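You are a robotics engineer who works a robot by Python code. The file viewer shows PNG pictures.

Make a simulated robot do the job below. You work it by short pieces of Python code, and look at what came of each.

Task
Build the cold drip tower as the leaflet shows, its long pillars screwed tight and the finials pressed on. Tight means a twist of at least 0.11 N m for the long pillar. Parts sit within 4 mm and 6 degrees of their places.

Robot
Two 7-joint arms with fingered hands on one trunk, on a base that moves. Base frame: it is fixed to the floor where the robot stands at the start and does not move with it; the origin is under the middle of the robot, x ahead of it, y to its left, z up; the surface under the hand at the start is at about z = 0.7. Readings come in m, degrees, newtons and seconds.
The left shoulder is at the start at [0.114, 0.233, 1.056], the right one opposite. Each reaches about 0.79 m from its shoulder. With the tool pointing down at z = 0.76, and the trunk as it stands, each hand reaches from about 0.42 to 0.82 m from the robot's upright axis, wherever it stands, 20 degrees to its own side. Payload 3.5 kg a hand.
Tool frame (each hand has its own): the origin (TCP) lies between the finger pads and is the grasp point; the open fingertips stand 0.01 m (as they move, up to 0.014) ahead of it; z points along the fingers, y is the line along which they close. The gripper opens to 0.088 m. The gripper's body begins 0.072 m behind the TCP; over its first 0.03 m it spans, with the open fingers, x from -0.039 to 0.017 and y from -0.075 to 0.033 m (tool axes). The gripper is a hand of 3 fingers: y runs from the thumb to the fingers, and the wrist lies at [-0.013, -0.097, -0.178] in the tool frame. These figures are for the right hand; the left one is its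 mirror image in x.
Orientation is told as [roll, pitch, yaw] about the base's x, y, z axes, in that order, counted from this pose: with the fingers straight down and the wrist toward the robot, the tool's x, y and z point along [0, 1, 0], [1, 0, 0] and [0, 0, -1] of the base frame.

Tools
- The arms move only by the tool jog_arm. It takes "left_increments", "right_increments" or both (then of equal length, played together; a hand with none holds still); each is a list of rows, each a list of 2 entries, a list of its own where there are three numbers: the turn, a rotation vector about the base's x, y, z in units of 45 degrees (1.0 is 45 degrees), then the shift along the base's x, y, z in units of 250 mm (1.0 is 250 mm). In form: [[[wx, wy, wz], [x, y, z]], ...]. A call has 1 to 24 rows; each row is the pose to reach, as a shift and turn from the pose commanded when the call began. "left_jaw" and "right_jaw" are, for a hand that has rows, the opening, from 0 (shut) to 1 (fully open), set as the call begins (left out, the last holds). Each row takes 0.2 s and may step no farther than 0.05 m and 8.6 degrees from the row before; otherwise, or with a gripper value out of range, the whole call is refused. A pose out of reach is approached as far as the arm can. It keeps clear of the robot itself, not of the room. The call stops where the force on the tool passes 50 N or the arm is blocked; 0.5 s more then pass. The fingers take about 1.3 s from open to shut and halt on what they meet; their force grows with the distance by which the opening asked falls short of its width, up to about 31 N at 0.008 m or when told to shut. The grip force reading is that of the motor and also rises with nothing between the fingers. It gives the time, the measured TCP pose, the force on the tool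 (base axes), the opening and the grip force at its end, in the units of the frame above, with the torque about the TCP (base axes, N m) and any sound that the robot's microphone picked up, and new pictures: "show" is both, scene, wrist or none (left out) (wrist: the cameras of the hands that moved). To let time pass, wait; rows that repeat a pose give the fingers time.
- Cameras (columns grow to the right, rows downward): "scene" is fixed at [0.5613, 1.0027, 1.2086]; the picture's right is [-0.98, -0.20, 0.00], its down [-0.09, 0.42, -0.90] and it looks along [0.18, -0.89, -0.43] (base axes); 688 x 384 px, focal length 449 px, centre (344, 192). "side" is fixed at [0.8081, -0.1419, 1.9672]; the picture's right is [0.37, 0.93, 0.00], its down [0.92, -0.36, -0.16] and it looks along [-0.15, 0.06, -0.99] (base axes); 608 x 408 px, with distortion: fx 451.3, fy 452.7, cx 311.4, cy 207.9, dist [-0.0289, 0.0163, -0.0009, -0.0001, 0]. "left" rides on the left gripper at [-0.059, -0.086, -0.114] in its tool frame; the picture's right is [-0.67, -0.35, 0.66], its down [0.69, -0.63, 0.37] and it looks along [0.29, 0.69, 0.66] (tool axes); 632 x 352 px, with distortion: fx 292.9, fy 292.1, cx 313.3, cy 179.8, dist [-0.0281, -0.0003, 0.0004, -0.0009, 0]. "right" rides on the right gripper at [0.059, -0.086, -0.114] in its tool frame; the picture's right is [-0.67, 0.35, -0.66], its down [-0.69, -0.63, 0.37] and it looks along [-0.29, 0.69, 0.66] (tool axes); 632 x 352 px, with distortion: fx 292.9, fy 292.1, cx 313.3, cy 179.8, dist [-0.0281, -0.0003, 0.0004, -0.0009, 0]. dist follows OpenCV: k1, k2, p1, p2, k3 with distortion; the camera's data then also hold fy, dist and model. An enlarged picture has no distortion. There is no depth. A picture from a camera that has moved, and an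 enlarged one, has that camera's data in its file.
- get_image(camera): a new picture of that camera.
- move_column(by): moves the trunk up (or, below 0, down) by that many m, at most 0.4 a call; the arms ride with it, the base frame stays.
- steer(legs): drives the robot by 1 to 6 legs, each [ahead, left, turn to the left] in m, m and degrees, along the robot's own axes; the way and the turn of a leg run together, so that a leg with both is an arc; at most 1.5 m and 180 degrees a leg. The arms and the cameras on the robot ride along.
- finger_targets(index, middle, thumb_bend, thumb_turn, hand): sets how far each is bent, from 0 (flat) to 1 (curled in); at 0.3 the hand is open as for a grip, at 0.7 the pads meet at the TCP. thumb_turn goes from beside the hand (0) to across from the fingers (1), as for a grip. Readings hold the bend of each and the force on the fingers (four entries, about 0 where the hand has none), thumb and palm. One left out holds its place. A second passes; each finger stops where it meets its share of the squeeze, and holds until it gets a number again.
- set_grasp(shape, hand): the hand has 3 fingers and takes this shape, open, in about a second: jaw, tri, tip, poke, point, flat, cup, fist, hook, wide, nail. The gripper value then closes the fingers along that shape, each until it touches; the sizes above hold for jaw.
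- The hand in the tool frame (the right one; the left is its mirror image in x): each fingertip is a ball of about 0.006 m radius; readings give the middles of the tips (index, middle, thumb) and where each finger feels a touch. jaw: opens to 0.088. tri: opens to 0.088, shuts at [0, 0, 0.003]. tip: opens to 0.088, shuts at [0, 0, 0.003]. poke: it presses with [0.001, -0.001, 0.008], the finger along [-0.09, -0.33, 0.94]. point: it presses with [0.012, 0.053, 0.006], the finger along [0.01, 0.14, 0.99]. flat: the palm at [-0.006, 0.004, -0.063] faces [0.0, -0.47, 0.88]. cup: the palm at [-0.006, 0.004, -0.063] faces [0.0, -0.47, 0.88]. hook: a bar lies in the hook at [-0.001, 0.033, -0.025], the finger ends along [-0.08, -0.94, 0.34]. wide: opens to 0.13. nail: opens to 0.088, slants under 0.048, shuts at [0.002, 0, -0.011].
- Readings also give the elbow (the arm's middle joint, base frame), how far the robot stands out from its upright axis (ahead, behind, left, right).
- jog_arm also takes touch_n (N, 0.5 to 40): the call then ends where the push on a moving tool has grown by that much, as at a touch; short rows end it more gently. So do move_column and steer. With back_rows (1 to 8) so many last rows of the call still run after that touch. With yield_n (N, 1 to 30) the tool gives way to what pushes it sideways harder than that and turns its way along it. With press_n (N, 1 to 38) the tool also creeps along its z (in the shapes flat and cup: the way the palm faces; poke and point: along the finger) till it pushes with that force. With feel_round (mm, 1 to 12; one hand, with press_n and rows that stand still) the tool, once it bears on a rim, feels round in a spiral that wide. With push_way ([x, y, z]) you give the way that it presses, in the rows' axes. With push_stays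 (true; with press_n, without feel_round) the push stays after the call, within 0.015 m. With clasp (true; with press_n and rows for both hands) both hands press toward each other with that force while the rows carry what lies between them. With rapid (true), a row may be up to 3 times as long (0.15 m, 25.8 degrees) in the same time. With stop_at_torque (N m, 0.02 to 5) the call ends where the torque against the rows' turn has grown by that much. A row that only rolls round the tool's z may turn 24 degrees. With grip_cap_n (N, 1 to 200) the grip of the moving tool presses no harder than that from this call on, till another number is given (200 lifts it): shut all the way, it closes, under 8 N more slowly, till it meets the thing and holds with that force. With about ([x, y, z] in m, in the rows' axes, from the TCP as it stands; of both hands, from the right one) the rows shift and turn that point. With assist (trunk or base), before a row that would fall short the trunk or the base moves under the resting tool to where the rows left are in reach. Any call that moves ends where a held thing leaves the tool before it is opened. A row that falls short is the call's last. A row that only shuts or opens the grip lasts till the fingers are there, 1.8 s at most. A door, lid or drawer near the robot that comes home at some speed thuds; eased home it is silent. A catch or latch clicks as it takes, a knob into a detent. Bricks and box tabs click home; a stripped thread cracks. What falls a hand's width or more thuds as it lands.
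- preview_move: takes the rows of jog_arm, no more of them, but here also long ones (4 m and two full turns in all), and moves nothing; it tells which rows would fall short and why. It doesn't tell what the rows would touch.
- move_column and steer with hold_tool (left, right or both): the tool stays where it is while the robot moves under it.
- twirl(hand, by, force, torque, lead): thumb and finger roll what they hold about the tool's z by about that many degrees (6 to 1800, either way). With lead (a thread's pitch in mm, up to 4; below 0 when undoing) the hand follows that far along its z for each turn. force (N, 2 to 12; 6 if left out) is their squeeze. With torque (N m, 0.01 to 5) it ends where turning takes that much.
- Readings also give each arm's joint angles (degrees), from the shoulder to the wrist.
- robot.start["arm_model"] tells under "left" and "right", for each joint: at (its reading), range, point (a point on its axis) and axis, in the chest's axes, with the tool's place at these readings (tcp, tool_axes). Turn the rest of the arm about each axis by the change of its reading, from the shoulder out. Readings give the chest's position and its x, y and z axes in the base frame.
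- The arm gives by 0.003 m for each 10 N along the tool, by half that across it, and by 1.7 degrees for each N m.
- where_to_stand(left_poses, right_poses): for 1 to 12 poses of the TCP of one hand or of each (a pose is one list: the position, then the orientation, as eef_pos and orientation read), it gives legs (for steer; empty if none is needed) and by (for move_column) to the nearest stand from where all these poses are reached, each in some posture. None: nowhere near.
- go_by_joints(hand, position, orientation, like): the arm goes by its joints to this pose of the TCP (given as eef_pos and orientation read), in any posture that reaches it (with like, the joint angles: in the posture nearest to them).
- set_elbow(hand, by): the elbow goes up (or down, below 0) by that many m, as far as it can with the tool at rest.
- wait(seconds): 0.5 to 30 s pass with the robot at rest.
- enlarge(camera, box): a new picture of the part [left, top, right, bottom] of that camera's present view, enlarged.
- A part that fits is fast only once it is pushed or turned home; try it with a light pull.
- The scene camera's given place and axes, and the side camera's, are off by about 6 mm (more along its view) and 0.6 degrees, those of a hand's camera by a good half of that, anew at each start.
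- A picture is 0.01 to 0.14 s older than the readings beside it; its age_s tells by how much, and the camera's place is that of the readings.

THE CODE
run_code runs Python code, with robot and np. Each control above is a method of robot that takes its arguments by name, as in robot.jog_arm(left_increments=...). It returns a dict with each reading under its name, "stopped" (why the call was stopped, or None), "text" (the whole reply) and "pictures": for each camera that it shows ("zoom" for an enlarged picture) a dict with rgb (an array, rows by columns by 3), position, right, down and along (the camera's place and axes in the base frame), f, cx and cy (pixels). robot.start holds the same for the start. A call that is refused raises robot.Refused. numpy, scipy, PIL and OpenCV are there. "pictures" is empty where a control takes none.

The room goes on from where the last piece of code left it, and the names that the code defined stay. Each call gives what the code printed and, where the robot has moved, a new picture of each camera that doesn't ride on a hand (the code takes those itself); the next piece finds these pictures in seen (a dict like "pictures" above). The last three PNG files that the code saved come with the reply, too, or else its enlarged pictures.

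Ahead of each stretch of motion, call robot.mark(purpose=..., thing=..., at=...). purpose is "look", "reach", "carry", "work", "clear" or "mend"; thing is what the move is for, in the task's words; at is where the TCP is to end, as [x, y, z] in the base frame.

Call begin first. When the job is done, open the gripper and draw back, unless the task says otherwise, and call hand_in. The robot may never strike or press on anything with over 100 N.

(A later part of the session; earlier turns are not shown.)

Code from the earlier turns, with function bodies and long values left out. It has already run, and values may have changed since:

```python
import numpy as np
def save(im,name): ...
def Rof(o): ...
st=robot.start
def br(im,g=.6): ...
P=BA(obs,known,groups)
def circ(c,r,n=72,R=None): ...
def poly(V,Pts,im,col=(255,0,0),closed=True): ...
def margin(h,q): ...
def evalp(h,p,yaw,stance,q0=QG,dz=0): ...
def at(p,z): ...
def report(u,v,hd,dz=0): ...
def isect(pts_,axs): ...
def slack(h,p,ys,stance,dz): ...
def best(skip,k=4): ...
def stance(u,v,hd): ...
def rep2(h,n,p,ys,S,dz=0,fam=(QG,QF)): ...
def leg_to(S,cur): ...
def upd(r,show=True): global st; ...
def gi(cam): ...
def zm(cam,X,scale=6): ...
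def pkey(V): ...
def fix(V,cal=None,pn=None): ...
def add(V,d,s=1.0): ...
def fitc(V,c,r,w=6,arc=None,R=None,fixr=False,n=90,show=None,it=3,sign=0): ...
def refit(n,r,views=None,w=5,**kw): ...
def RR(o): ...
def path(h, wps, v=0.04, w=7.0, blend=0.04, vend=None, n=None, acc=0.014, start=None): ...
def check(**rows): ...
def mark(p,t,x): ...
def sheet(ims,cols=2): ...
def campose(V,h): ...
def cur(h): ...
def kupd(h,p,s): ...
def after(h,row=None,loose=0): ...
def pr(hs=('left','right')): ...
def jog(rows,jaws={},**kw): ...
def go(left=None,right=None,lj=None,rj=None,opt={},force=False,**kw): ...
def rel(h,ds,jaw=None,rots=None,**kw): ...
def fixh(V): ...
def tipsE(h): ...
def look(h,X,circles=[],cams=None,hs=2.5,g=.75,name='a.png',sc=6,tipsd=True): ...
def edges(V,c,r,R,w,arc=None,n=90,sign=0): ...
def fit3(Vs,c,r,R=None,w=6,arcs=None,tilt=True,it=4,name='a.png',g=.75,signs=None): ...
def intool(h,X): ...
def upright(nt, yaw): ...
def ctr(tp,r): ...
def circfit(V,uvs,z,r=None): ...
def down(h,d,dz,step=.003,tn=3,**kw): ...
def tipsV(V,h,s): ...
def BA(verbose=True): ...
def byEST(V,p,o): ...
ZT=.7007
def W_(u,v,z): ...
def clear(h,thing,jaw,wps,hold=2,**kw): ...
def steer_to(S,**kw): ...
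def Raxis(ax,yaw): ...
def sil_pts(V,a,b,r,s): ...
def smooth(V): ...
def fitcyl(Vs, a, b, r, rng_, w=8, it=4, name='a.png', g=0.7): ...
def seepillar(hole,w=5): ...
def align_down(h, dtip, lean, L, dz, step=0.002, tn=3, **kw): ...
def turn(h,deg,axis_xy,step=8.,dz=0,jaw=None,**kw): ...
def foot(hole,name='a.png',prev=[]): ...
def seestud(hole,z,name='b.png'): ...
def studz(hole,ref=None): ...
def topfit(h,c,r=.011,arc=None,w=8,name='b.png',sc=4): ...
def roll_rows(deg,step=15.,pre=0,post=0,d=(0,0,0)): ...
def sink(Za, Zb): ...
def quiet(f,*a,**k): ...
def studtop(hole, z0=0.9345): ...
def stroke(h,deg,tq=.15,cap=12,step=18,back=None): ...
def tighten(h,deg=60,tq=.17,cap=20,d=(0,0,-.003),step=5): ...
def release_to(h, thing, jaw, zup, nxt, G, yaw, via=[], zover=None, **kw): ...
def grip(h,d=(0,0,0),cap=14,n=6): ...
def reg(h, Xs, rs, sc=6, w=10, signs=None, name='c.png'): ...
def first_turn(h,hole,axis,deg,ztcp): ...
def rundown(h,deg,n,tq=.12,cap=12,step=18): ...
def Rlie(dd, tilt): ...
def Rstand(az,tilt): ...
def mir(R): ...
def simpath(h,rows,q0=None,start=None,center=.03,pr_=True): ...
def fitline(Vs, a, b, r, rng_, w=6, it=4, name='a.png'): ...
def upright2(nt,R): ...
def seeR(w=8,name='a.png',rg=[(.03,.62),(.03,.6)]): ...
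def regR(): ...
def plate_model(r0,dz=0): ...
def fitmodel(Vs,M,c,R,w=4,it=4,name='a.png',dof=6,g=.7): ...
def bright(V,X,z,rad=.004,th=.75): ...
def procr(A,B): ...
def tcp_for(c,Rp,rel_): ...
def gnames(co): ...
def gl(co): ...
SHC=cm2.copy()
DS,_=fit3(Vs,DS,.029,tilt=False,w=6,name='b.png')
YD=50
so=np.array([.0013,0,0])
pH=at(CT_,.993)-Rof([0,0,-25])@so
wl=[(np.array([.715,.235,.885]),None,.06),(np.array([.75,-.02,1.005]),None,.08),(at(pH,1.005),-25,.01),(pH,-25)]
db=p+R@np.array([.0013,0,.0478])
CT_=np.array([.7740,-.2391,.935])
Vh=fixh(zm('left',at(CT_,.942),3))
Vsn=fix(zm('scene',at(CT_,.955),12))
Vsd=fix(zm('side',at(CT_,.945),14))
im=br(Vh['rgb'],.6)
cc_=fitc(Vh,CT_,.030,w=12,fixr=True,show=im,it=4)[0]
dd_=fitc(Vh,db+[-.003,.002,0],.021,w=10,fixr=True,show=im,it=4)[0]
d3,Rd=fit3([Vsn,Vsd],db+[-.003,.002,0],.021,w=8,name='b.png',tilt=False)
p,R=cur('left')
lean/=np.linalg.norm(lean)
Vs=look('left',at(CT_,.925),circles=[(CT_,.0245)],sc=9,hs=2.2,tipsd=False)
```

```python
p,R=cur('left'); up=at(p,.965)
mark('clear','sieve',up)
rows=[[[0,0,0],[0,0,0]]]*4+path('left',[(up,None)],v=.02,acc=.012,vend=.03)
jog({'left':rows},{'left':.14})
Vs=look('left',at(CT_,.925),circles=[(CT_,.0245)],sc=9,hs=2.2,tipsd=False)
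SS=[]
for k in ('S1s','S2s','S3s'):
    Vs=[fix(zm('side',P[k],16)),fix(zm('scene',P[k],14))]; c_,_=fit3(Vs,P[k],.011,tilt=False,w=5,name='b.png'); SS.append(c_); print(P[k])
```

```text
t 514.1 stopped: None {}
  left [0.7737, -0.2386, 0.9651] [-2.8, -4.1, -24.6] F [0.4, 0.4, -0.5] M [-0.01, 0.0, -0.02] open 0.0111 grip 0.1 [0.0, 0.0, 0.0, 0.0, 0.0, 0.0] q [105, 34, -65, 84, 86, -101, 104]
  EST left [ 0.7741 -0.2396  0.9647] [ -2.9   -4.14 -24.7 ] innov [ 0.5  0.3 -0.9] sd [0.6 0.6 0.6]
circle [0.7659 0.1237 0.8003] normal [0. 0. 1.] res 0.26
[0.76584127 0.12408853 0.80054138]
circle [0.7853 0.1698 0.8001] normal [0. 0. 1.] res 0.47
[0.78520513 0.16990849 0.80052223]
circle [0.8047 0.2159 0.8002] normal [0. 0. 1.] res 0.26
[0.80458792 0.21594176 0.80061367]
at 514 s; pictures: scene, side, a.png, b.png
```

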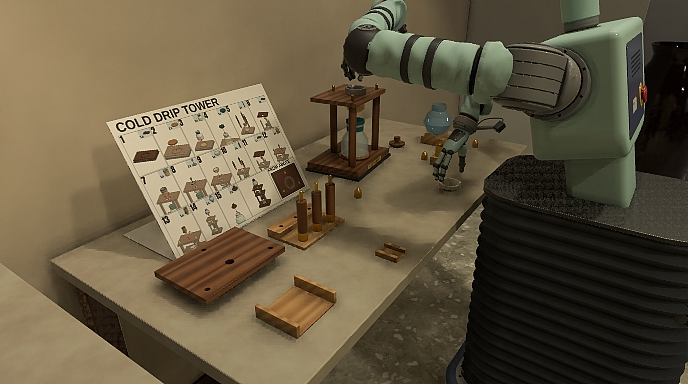

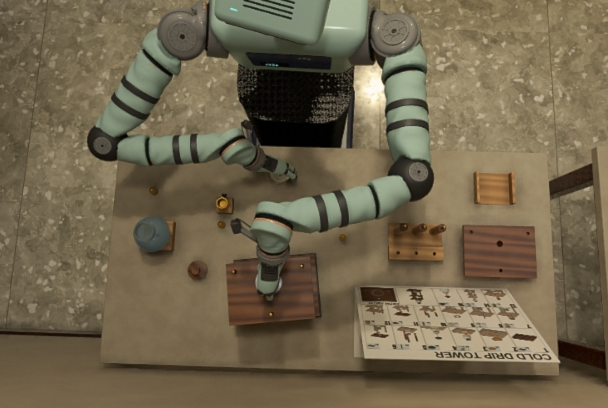

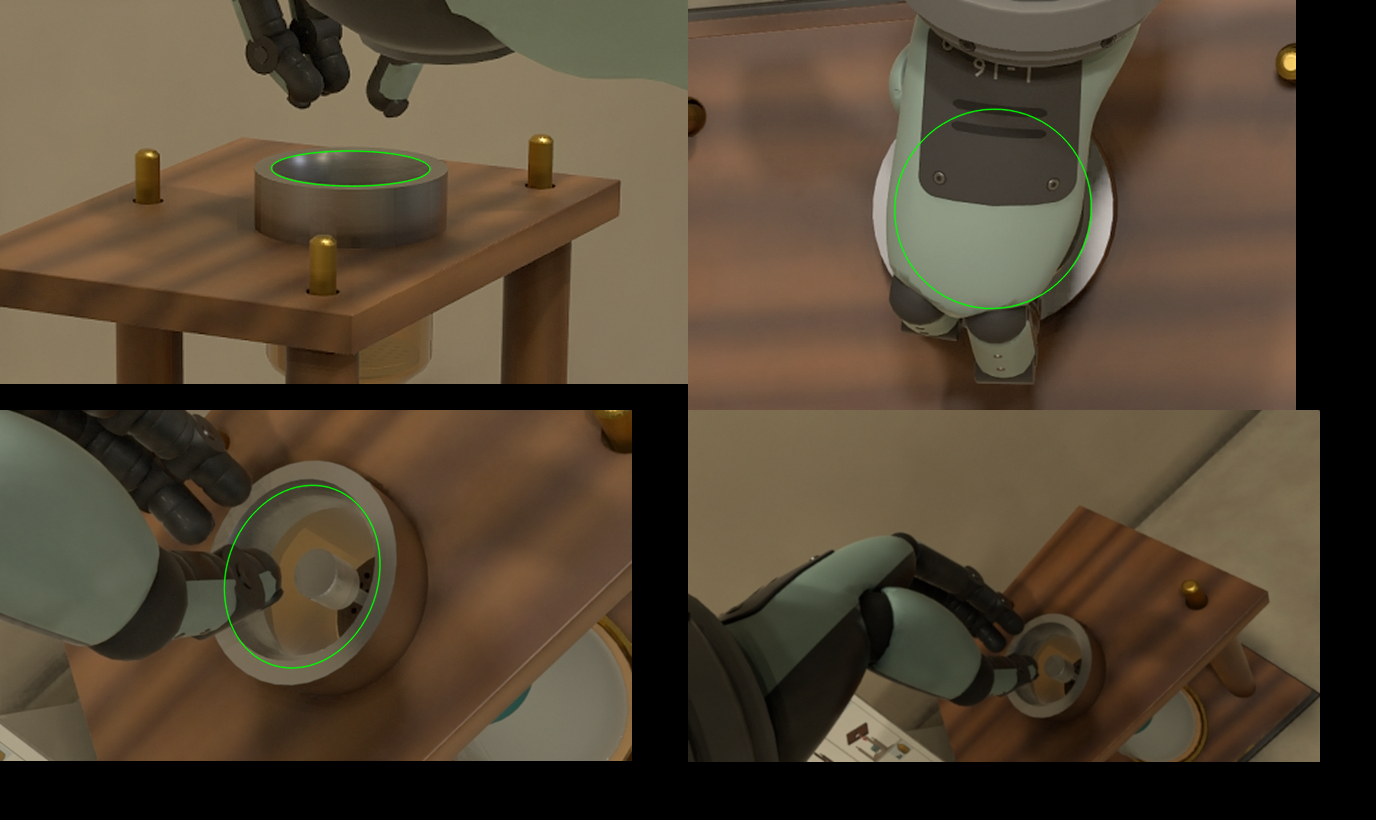

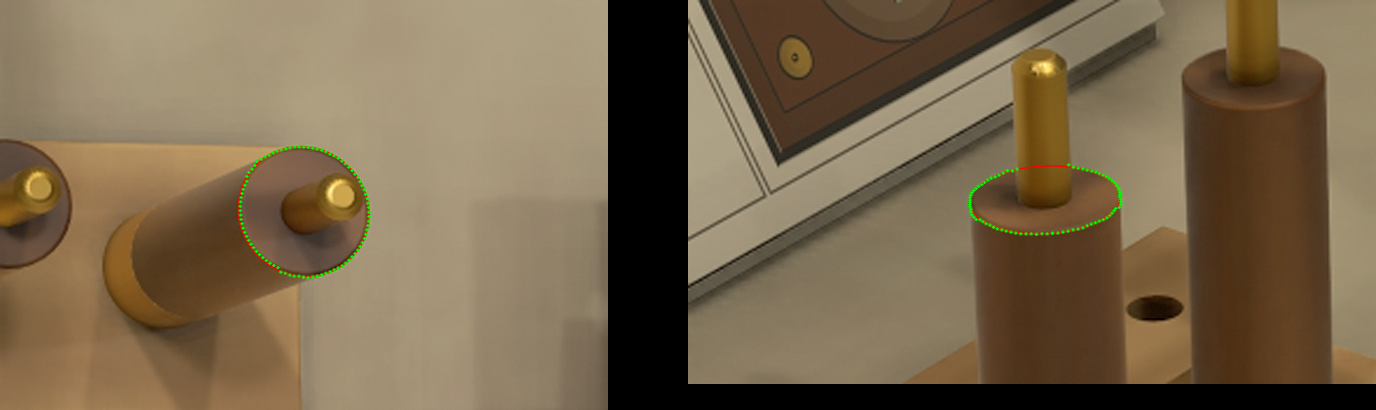

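```python
YP=-23; G1=at(SS[0],.790)-Rof([0,0,YP])@np.array([.0013,0,0])
wl=[(np.array([.77,-.06,.97]),None,.08),(at(G1,.87),YP,.04),(at(G1,.818),YP)]
Gd=at(DS,.7165)+Rof([0,0,YD])@np.array([.0005,-.001,0])
mark('reach','dish',Gd)
go(left=wl,right=[(Gd,YD)],lj=.42)
cs=topfit('left',SS[0],w=10)
Vs=look('right',at(DS,.715),circles=[(DS,.029)],sc=8,hs=1.8)
Vs=[fix(zm('side',at(CT_,.925),16))]; im=br(Vs[0]['rgb'],.8)
kn=fitc(Vs[0],at(CT_,.928),.007,w=10,show=im); print('knob',kn[0]-CT_,kn[1]); save(im,'c.png')
```

```text
rows 15 t 518.1 stopped: None {}
  left [0.7665, 0.1226, 0.8206] [-0.4, -0.2, -23.2] F [0.6, -0.8, -0.2] M [-0.01, -0.02, 0.0] open 0.0354 grip 0.0 [0.0, 0.1, 0.1, 0.0, 0.0, 0.0] q [60, 96, -58, 133, 66, -66, 92]
  right [0.4952, -0.1248, 0.7179] [0.3, 0.2, 49.9] F [-0.4, 0.2, -0.4] M [0.02, 0.01, -0.02] open 0.0762 grip 0.0 [0.0, 0.0, 0.0, 0.1, 0.0, 0.0] q [67, 53, -81, 134, 56, -58, 44]
  EST left [0.7665 0.1223 0.8193] [ -0.39  -0.24 -23.33] innov [ 2.1 -0.5  2.4] sd [0.8 0.8 0.8]
  EST right [ 0.4946 -0.125   0.7171] [ 0.18  0.24 49.91] innov [ 0.8 -0.8  1.6] sd [0.7 0.7 0.7]
seen-expected [1.1 0.1 0. ] in tool [ 1.7 -0.2 19. ] res 0.78
knob [-0.00107209 -0.00045374 -0.007     ] 0.006389633969678874
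at 518 s; pictures: scene, side, b.png, a.png, c.png
```

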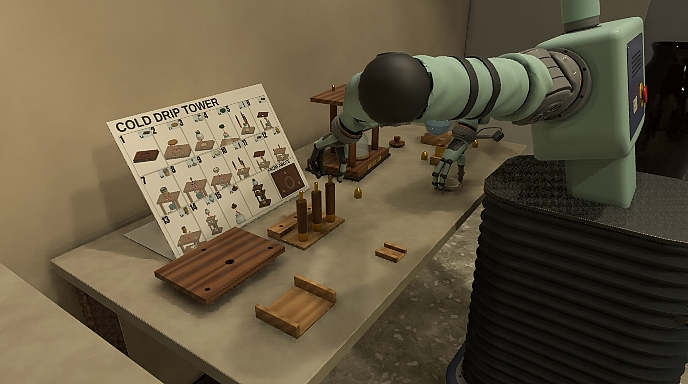

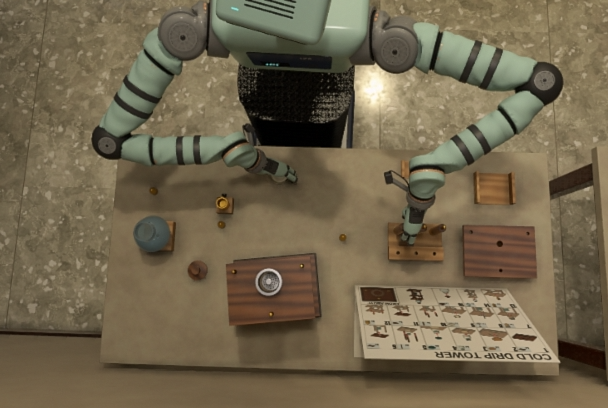

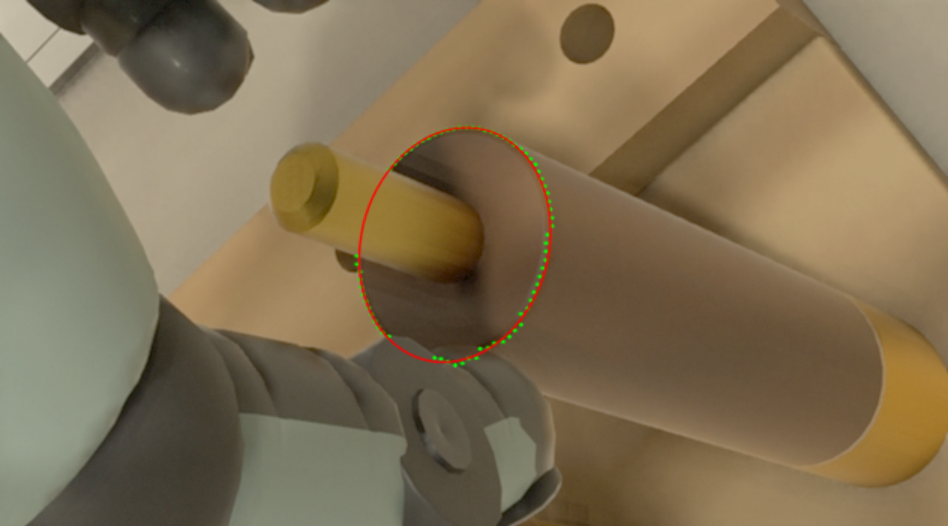

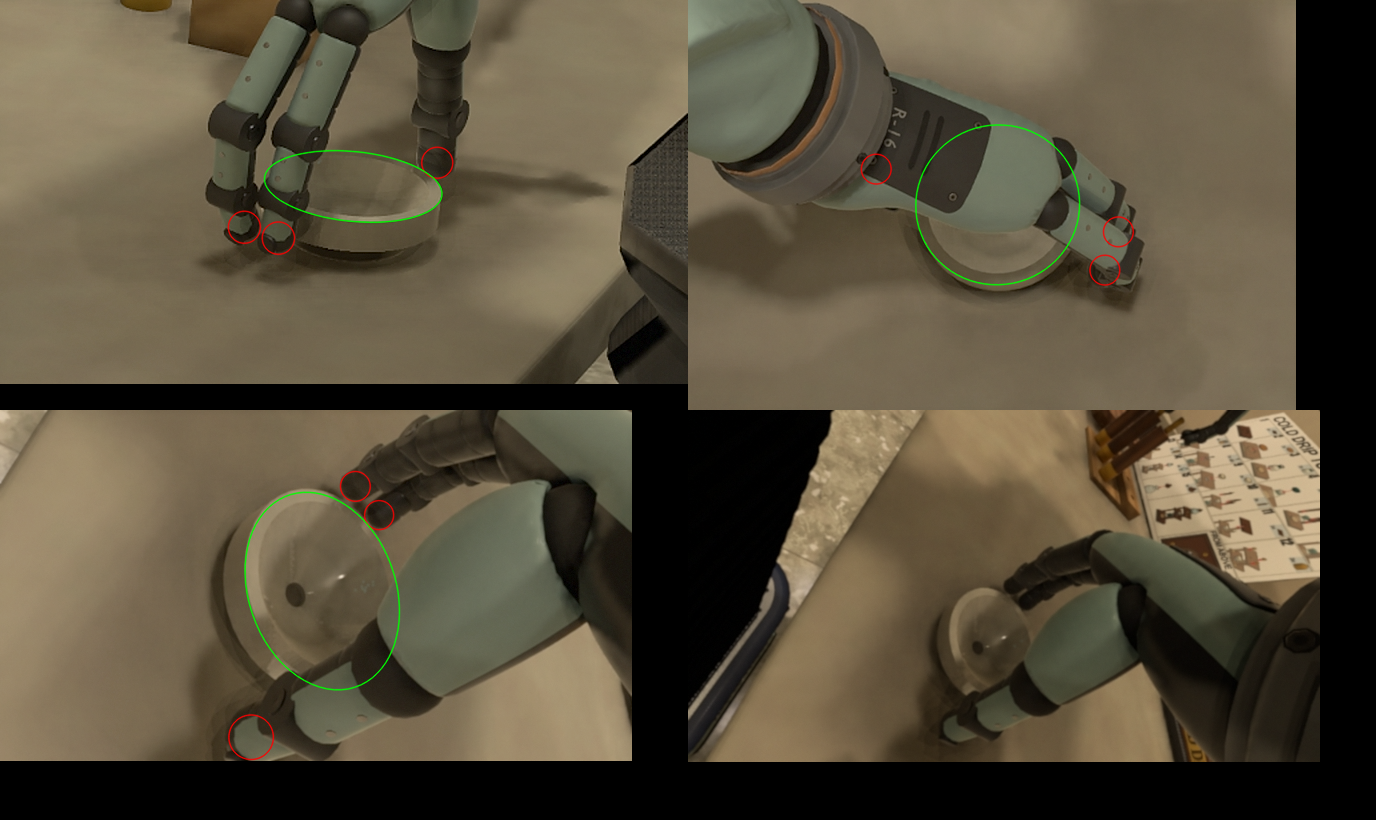

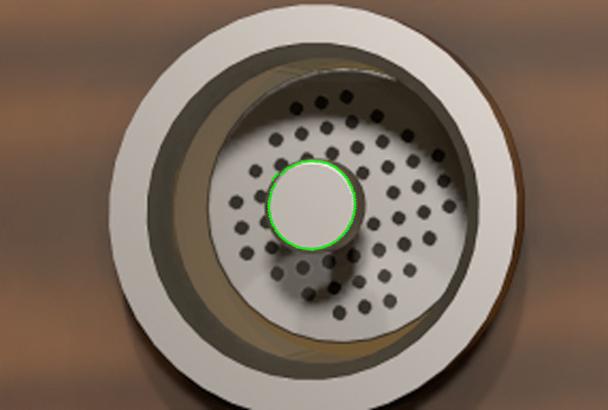

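```python
ds_=fitc(Vs[0],at(CT_,.879),.021,w=10); print('disc',ds_[0]-CT_,ds_[1])
p,R=cur('right'); d=R@np.array([.0003,0,0]); d[2]=-.0003
grip('right',d,cap=9,n=7); cu=ctr(st['right_fingertips'],.029); print(cu, st.get('right_touch'))
p,R=cur('right'); off=np.array([cu[0],cu[1],0]); zb=p[2]-ZT; YE=5
pH=at(CT_,.935+zb+.007)-Rof([0,0,YE])@off; print(pH,zb)
wr=[(at(p,.80),YD,.05),(np.array([.62,-.185,.965]),None,.08),(at(pH,.975),YE,.015),(pH,YE)]
print(check(right=path('right',wr,n=24)))
```

```text
disc [-0.00083047 -0.00069186 -0.056     ] 0.020616225734198253
t 520.5 stopped: None {'left_mean force': [0.1, 0.07, 0.16], 'right_mean force': [0.16, 0.0, -0.03], 'right_touch': [[0.006, 0.0263, 0.0026], [-0.0067, 0.0256, 0.0029], [-0.0003, -0.0304, 0.0023]]}
  right [0.4952, -0.1248, 0.7178] [0.3, 0.2, 49.9] F [-0.1, 0.3, -1.0] M [-0.03, -0.01, 0.03] open 0.05 grip 8.9 [6.1, 2.5, 0.1, 0.1, 8.8, 0.0] q [67, 53, -81, 134, 56, -58, 44]
  EST right [ 0.4945 -0.1251  0.7171] [ 0.18  0.23 49.91] innov [ 0.7 -0.7  1.2] sd [0.6 0.6 0.6]
  tips [[0.0053, 0.0292, 0.0032], [-0.0097, 0.0286, 0.0031], [0.0001, -0.0345, 0.0019]]
[-0.00094992 -0.00235205  0.03216509] [[0.006, 0.0263, 0.0026], [-0.0067, 0.0256, 0.0029], [-0.0003, -0.0304, 0.0023]]
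[ 0.77626031 -0.2379487   0.95843425] 0.016434246694732924
True
at 521 s; pictures: scene, side
```

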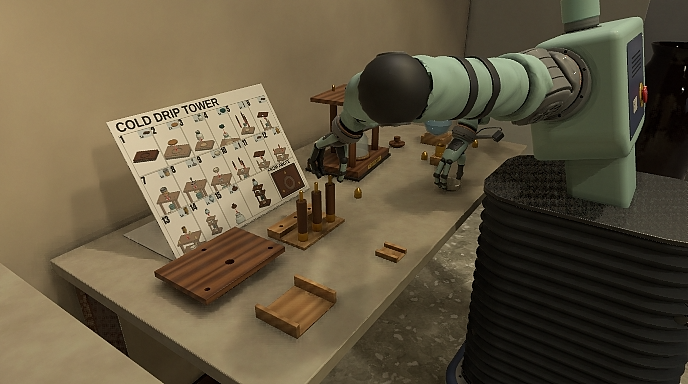

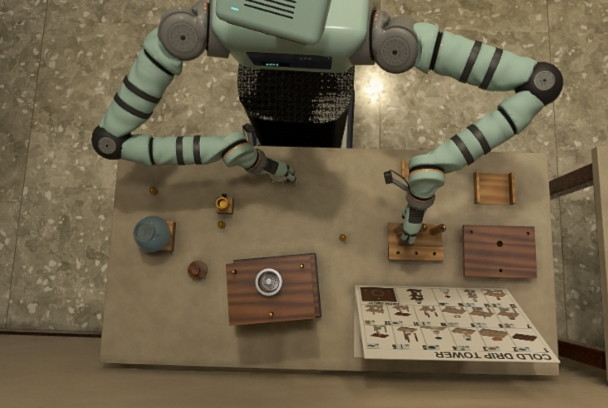

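```python
pl,Rl=cur('left'); G1=at(pl+Rl@np.array([.0008,-.0006,0]),.790)
mark('carry','dish',at(pH,.945))
go(right=wr,left=[(G1,YP)],opt={'v':.038,'acc':.011}); print(st['right_fingertips'])
p,R=cur('right'); dt=p+R@np.array([cu[0],cu[1],-.0021])
Vs=[fix(zm('scene',at(CT_,.95),12)),fix(zm('side',dt,12)),fix(fixh(zm('right',dt,2.2)))]
d3,Rd=fit3(Vs,dt,.029,w=6,name='b.png'); print(d3-CT_, dt-CT_)
Vs=look('right',at(CT_,.945),circles=[(CT_,.030),(d3,.029,Rd)],sc=10,hs=2,tipsd=False)
```

```text
rows 17 t 524.5 stopped: None {'right_touch': [[0.0047, 0.0266, 0.0035], [-0.007, 0.0251, 0.0035], [0.0001, -0.0303, 0.0023]]}
  left [0.7647, 0.1221, 0.7901] [0.0, 0.2, -22.8] F [0.5, -0.1, 0.0] M [0.04, 0.03, -0.01] open 0.0354 grip 0.0 [0.0, 0.0, 0.0, 0.0, 0.0, 0.0] q [56, 93, -60, 132, 60, -66, 95]
  right [0.7771, -0.2383, 0.9561] [0.1, -0.4, 5.0] F [-0.2, -0.8, -0.2] M [0.03, -0.02, -0.02] open 0.05 grip 9.1 [6.0, 2.5, 0.1, 0.0, 8.5, 0.0] q [106, 45, -72, 84, 97, -74, 58]
  EST left [0.7658 0.1228 0.7897] [ -0.09   0.25 -22.93] innov [-1.2 -1.2 -0.8] sd [0.7 0.7 0.7]
  EST right [ 0.7766 -0.2379  0.9574] [ 0.08 -0.39  5.01] innov [ 0.7  0.1 -2. ] sd [0.8 0.8 0.8]
[[0.0053, 0.0292, 0.0032], [-0.0097, 0.0286, 0.0031], [0.0004, -0.0342, 0.003]]
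circle [ 0.7759 -0.2372  0.9584] normal [-0.023  0.002  1.   ] res 0.53
[0.00186904 0.00187553 0.02337787] [3.35518772e-04 3.19872030e-05 2.44628182e-02]
at 525 s; pictures: scene, side, b.png, a.png
```

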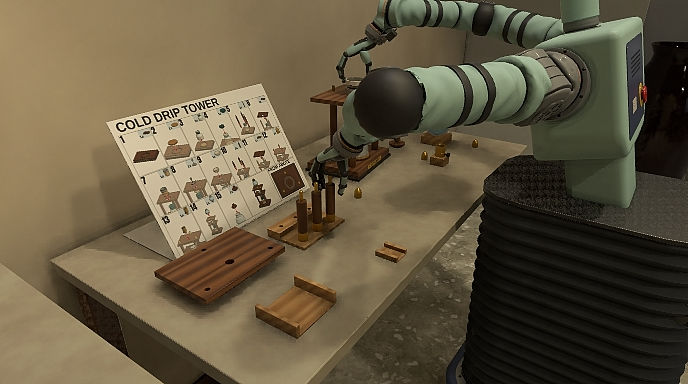

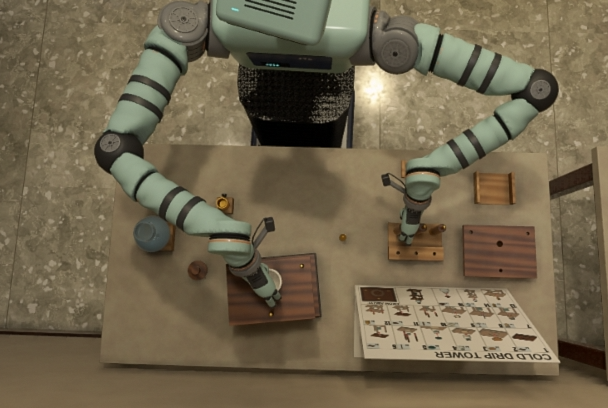

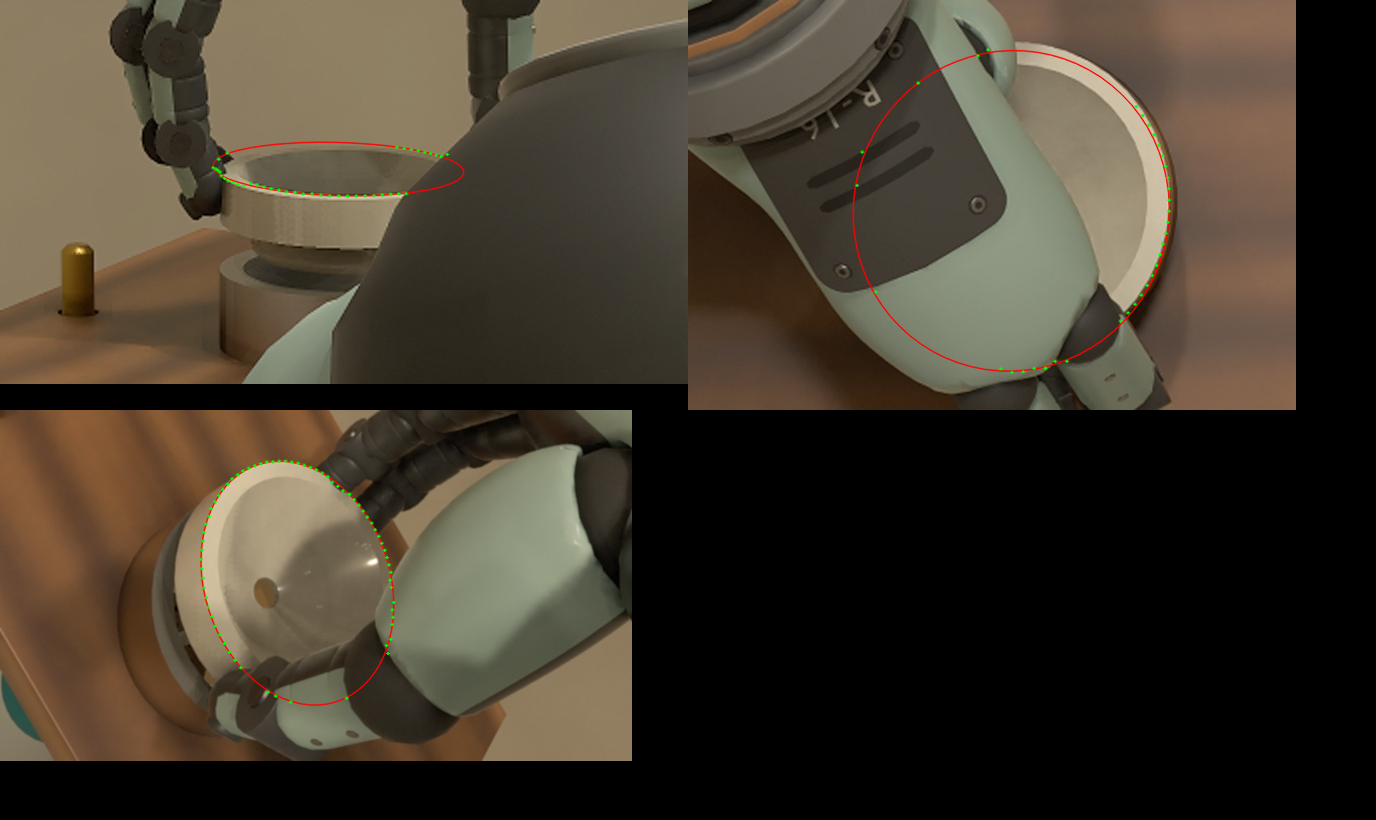

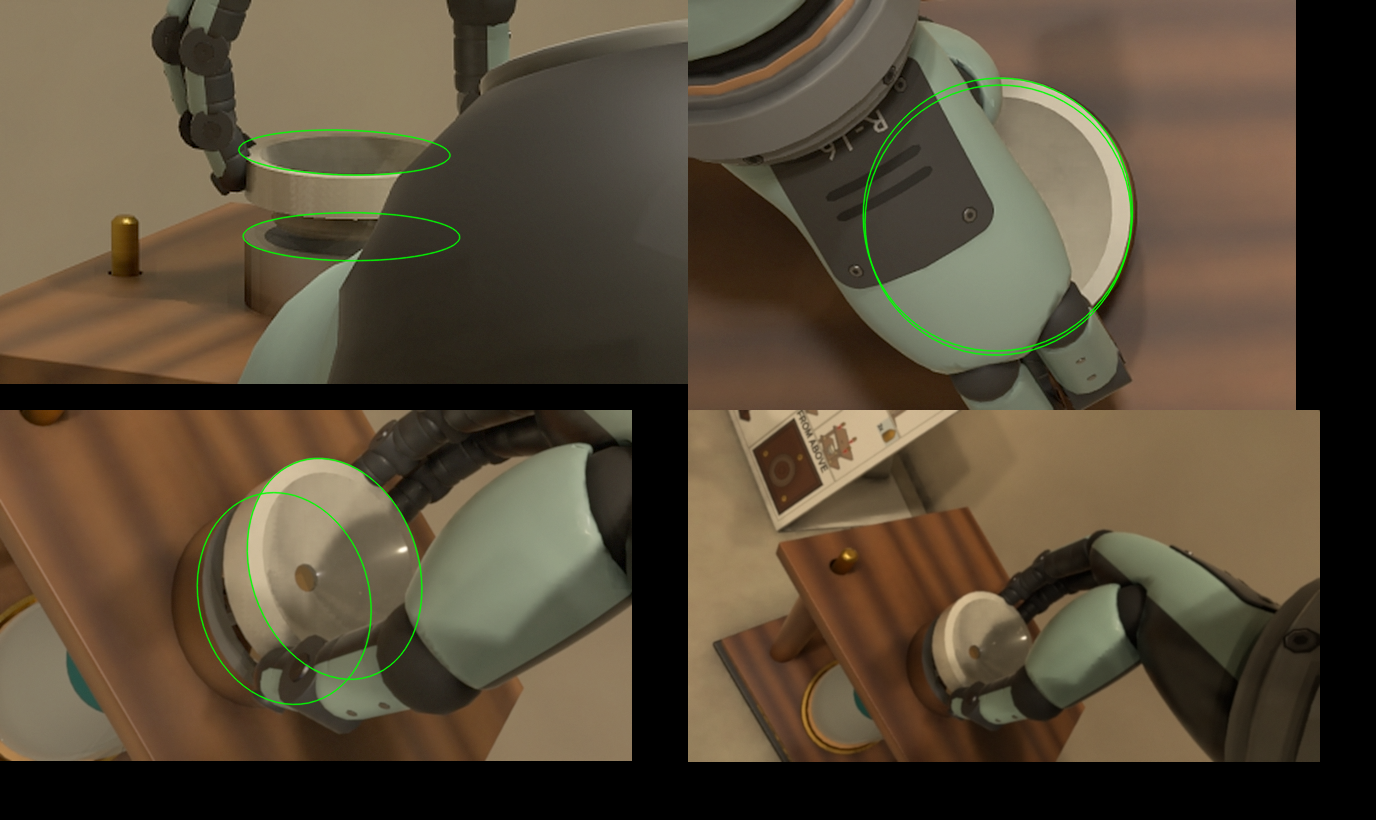

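```python
p,R=cur('right'); mark('carry','dish',at(p,.945))
down('right',(-.0007,-.0015),.015,step=.003,tn=3)
p,R=cur('right')
Vs=look('right',at(CT_,.94),circles=[(at(CT_,.9465),.029)],sc=10,hs=2,tipsd=False)
cs=topfit('left',SS[0],w=10)
```

```text
t 526.4 stopped: stopped in row 5 (right hand): the force on the tool changed by as much as was asked; the commanded pose now lies on the row's line, as far along as the tool got {'right_touch': [[0.0057, 0.026, 0.0036], [-0.0082, 0.025, 0.0026], [-0.0001, -0.03, 0.0014]], 'stopped in row 5 (right hand)': "the force on the tool changed by as much as was asked; the commanded pose now lies on the row's line, as far along as the tool got"}
  right [0.7764, -0.2391, 0.944] [0.1, -0.3, 5.0] F [0.1, -0.6, 0.6] M [-0.01, 0.02, -0.01] open 0.0496 grip 9.7 [6.4, 3.0, 0.0, 0.0, 8.4, 0.0] q [105, 45, -72, 84, 96, -74, 58]
  EST right [ 0.7762 -0.2394  0.9443] [ 0.07 -0.32  4.96] innov [0.4 0.  2. ] sd [0.8 0.8 1.1]
seen-expected [ 3.4 -0.6  0. ] in tool [  1.6   3.  -10.6] res 0.43
at 526 s; pictures: scene, side, a.png, b.png
```

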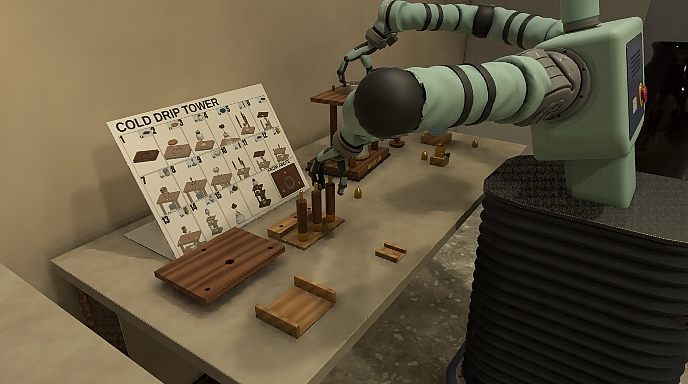

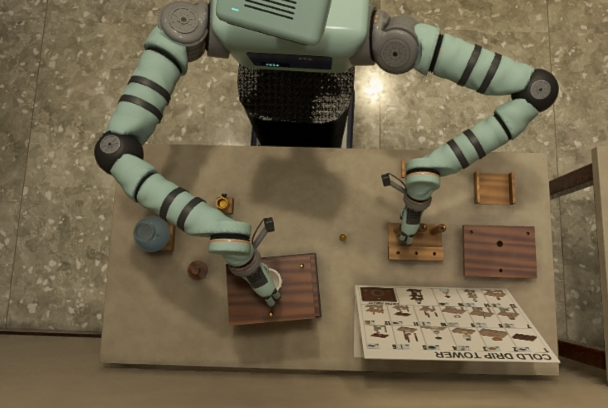

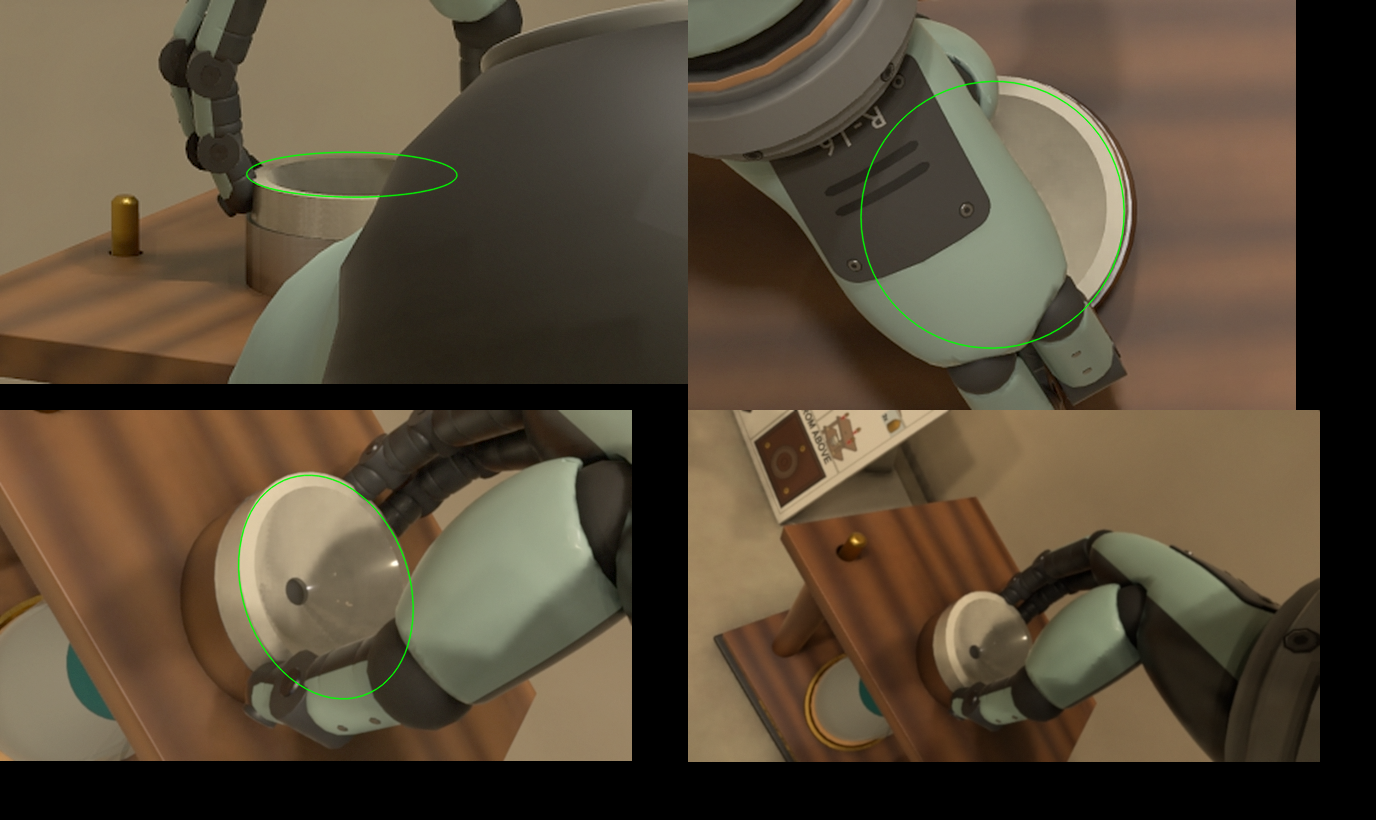

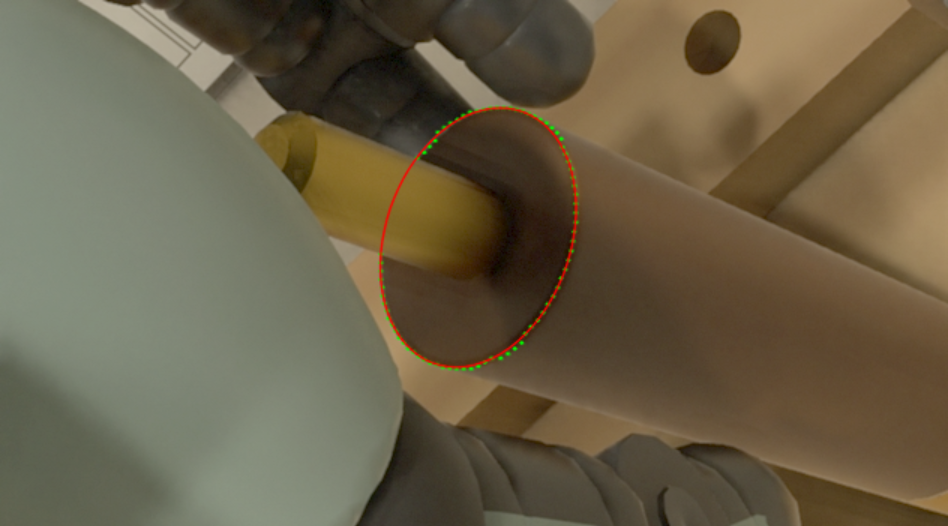

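```python
Vs=look('left',at(SS[0],.79),circles=[(SS[0],.011)],sc=10,hs=2.5)
F0=[np.array([.410,-.476,ZT]),np.array([.570,-.327,ZT]),np.array([.726,-.026,ZT])]
ims=[]
for f in F0:
    for cam in ('scene','side'):
        V=fix(zm(cam,f+[0,0,.014],20)); im=br(V['rgb'],.7)
        for z in (0,.015): poly(V,circ(f+[0,0,z],.01),im,(0,255,0))
        poly(V,circ(f+[0,0,.03],.001),im,(0,255,0)); ims.append(im[:384])
save(sheet(ims),'b.png')
```

```text
at 526 s; pictures: a.png, b.png
```

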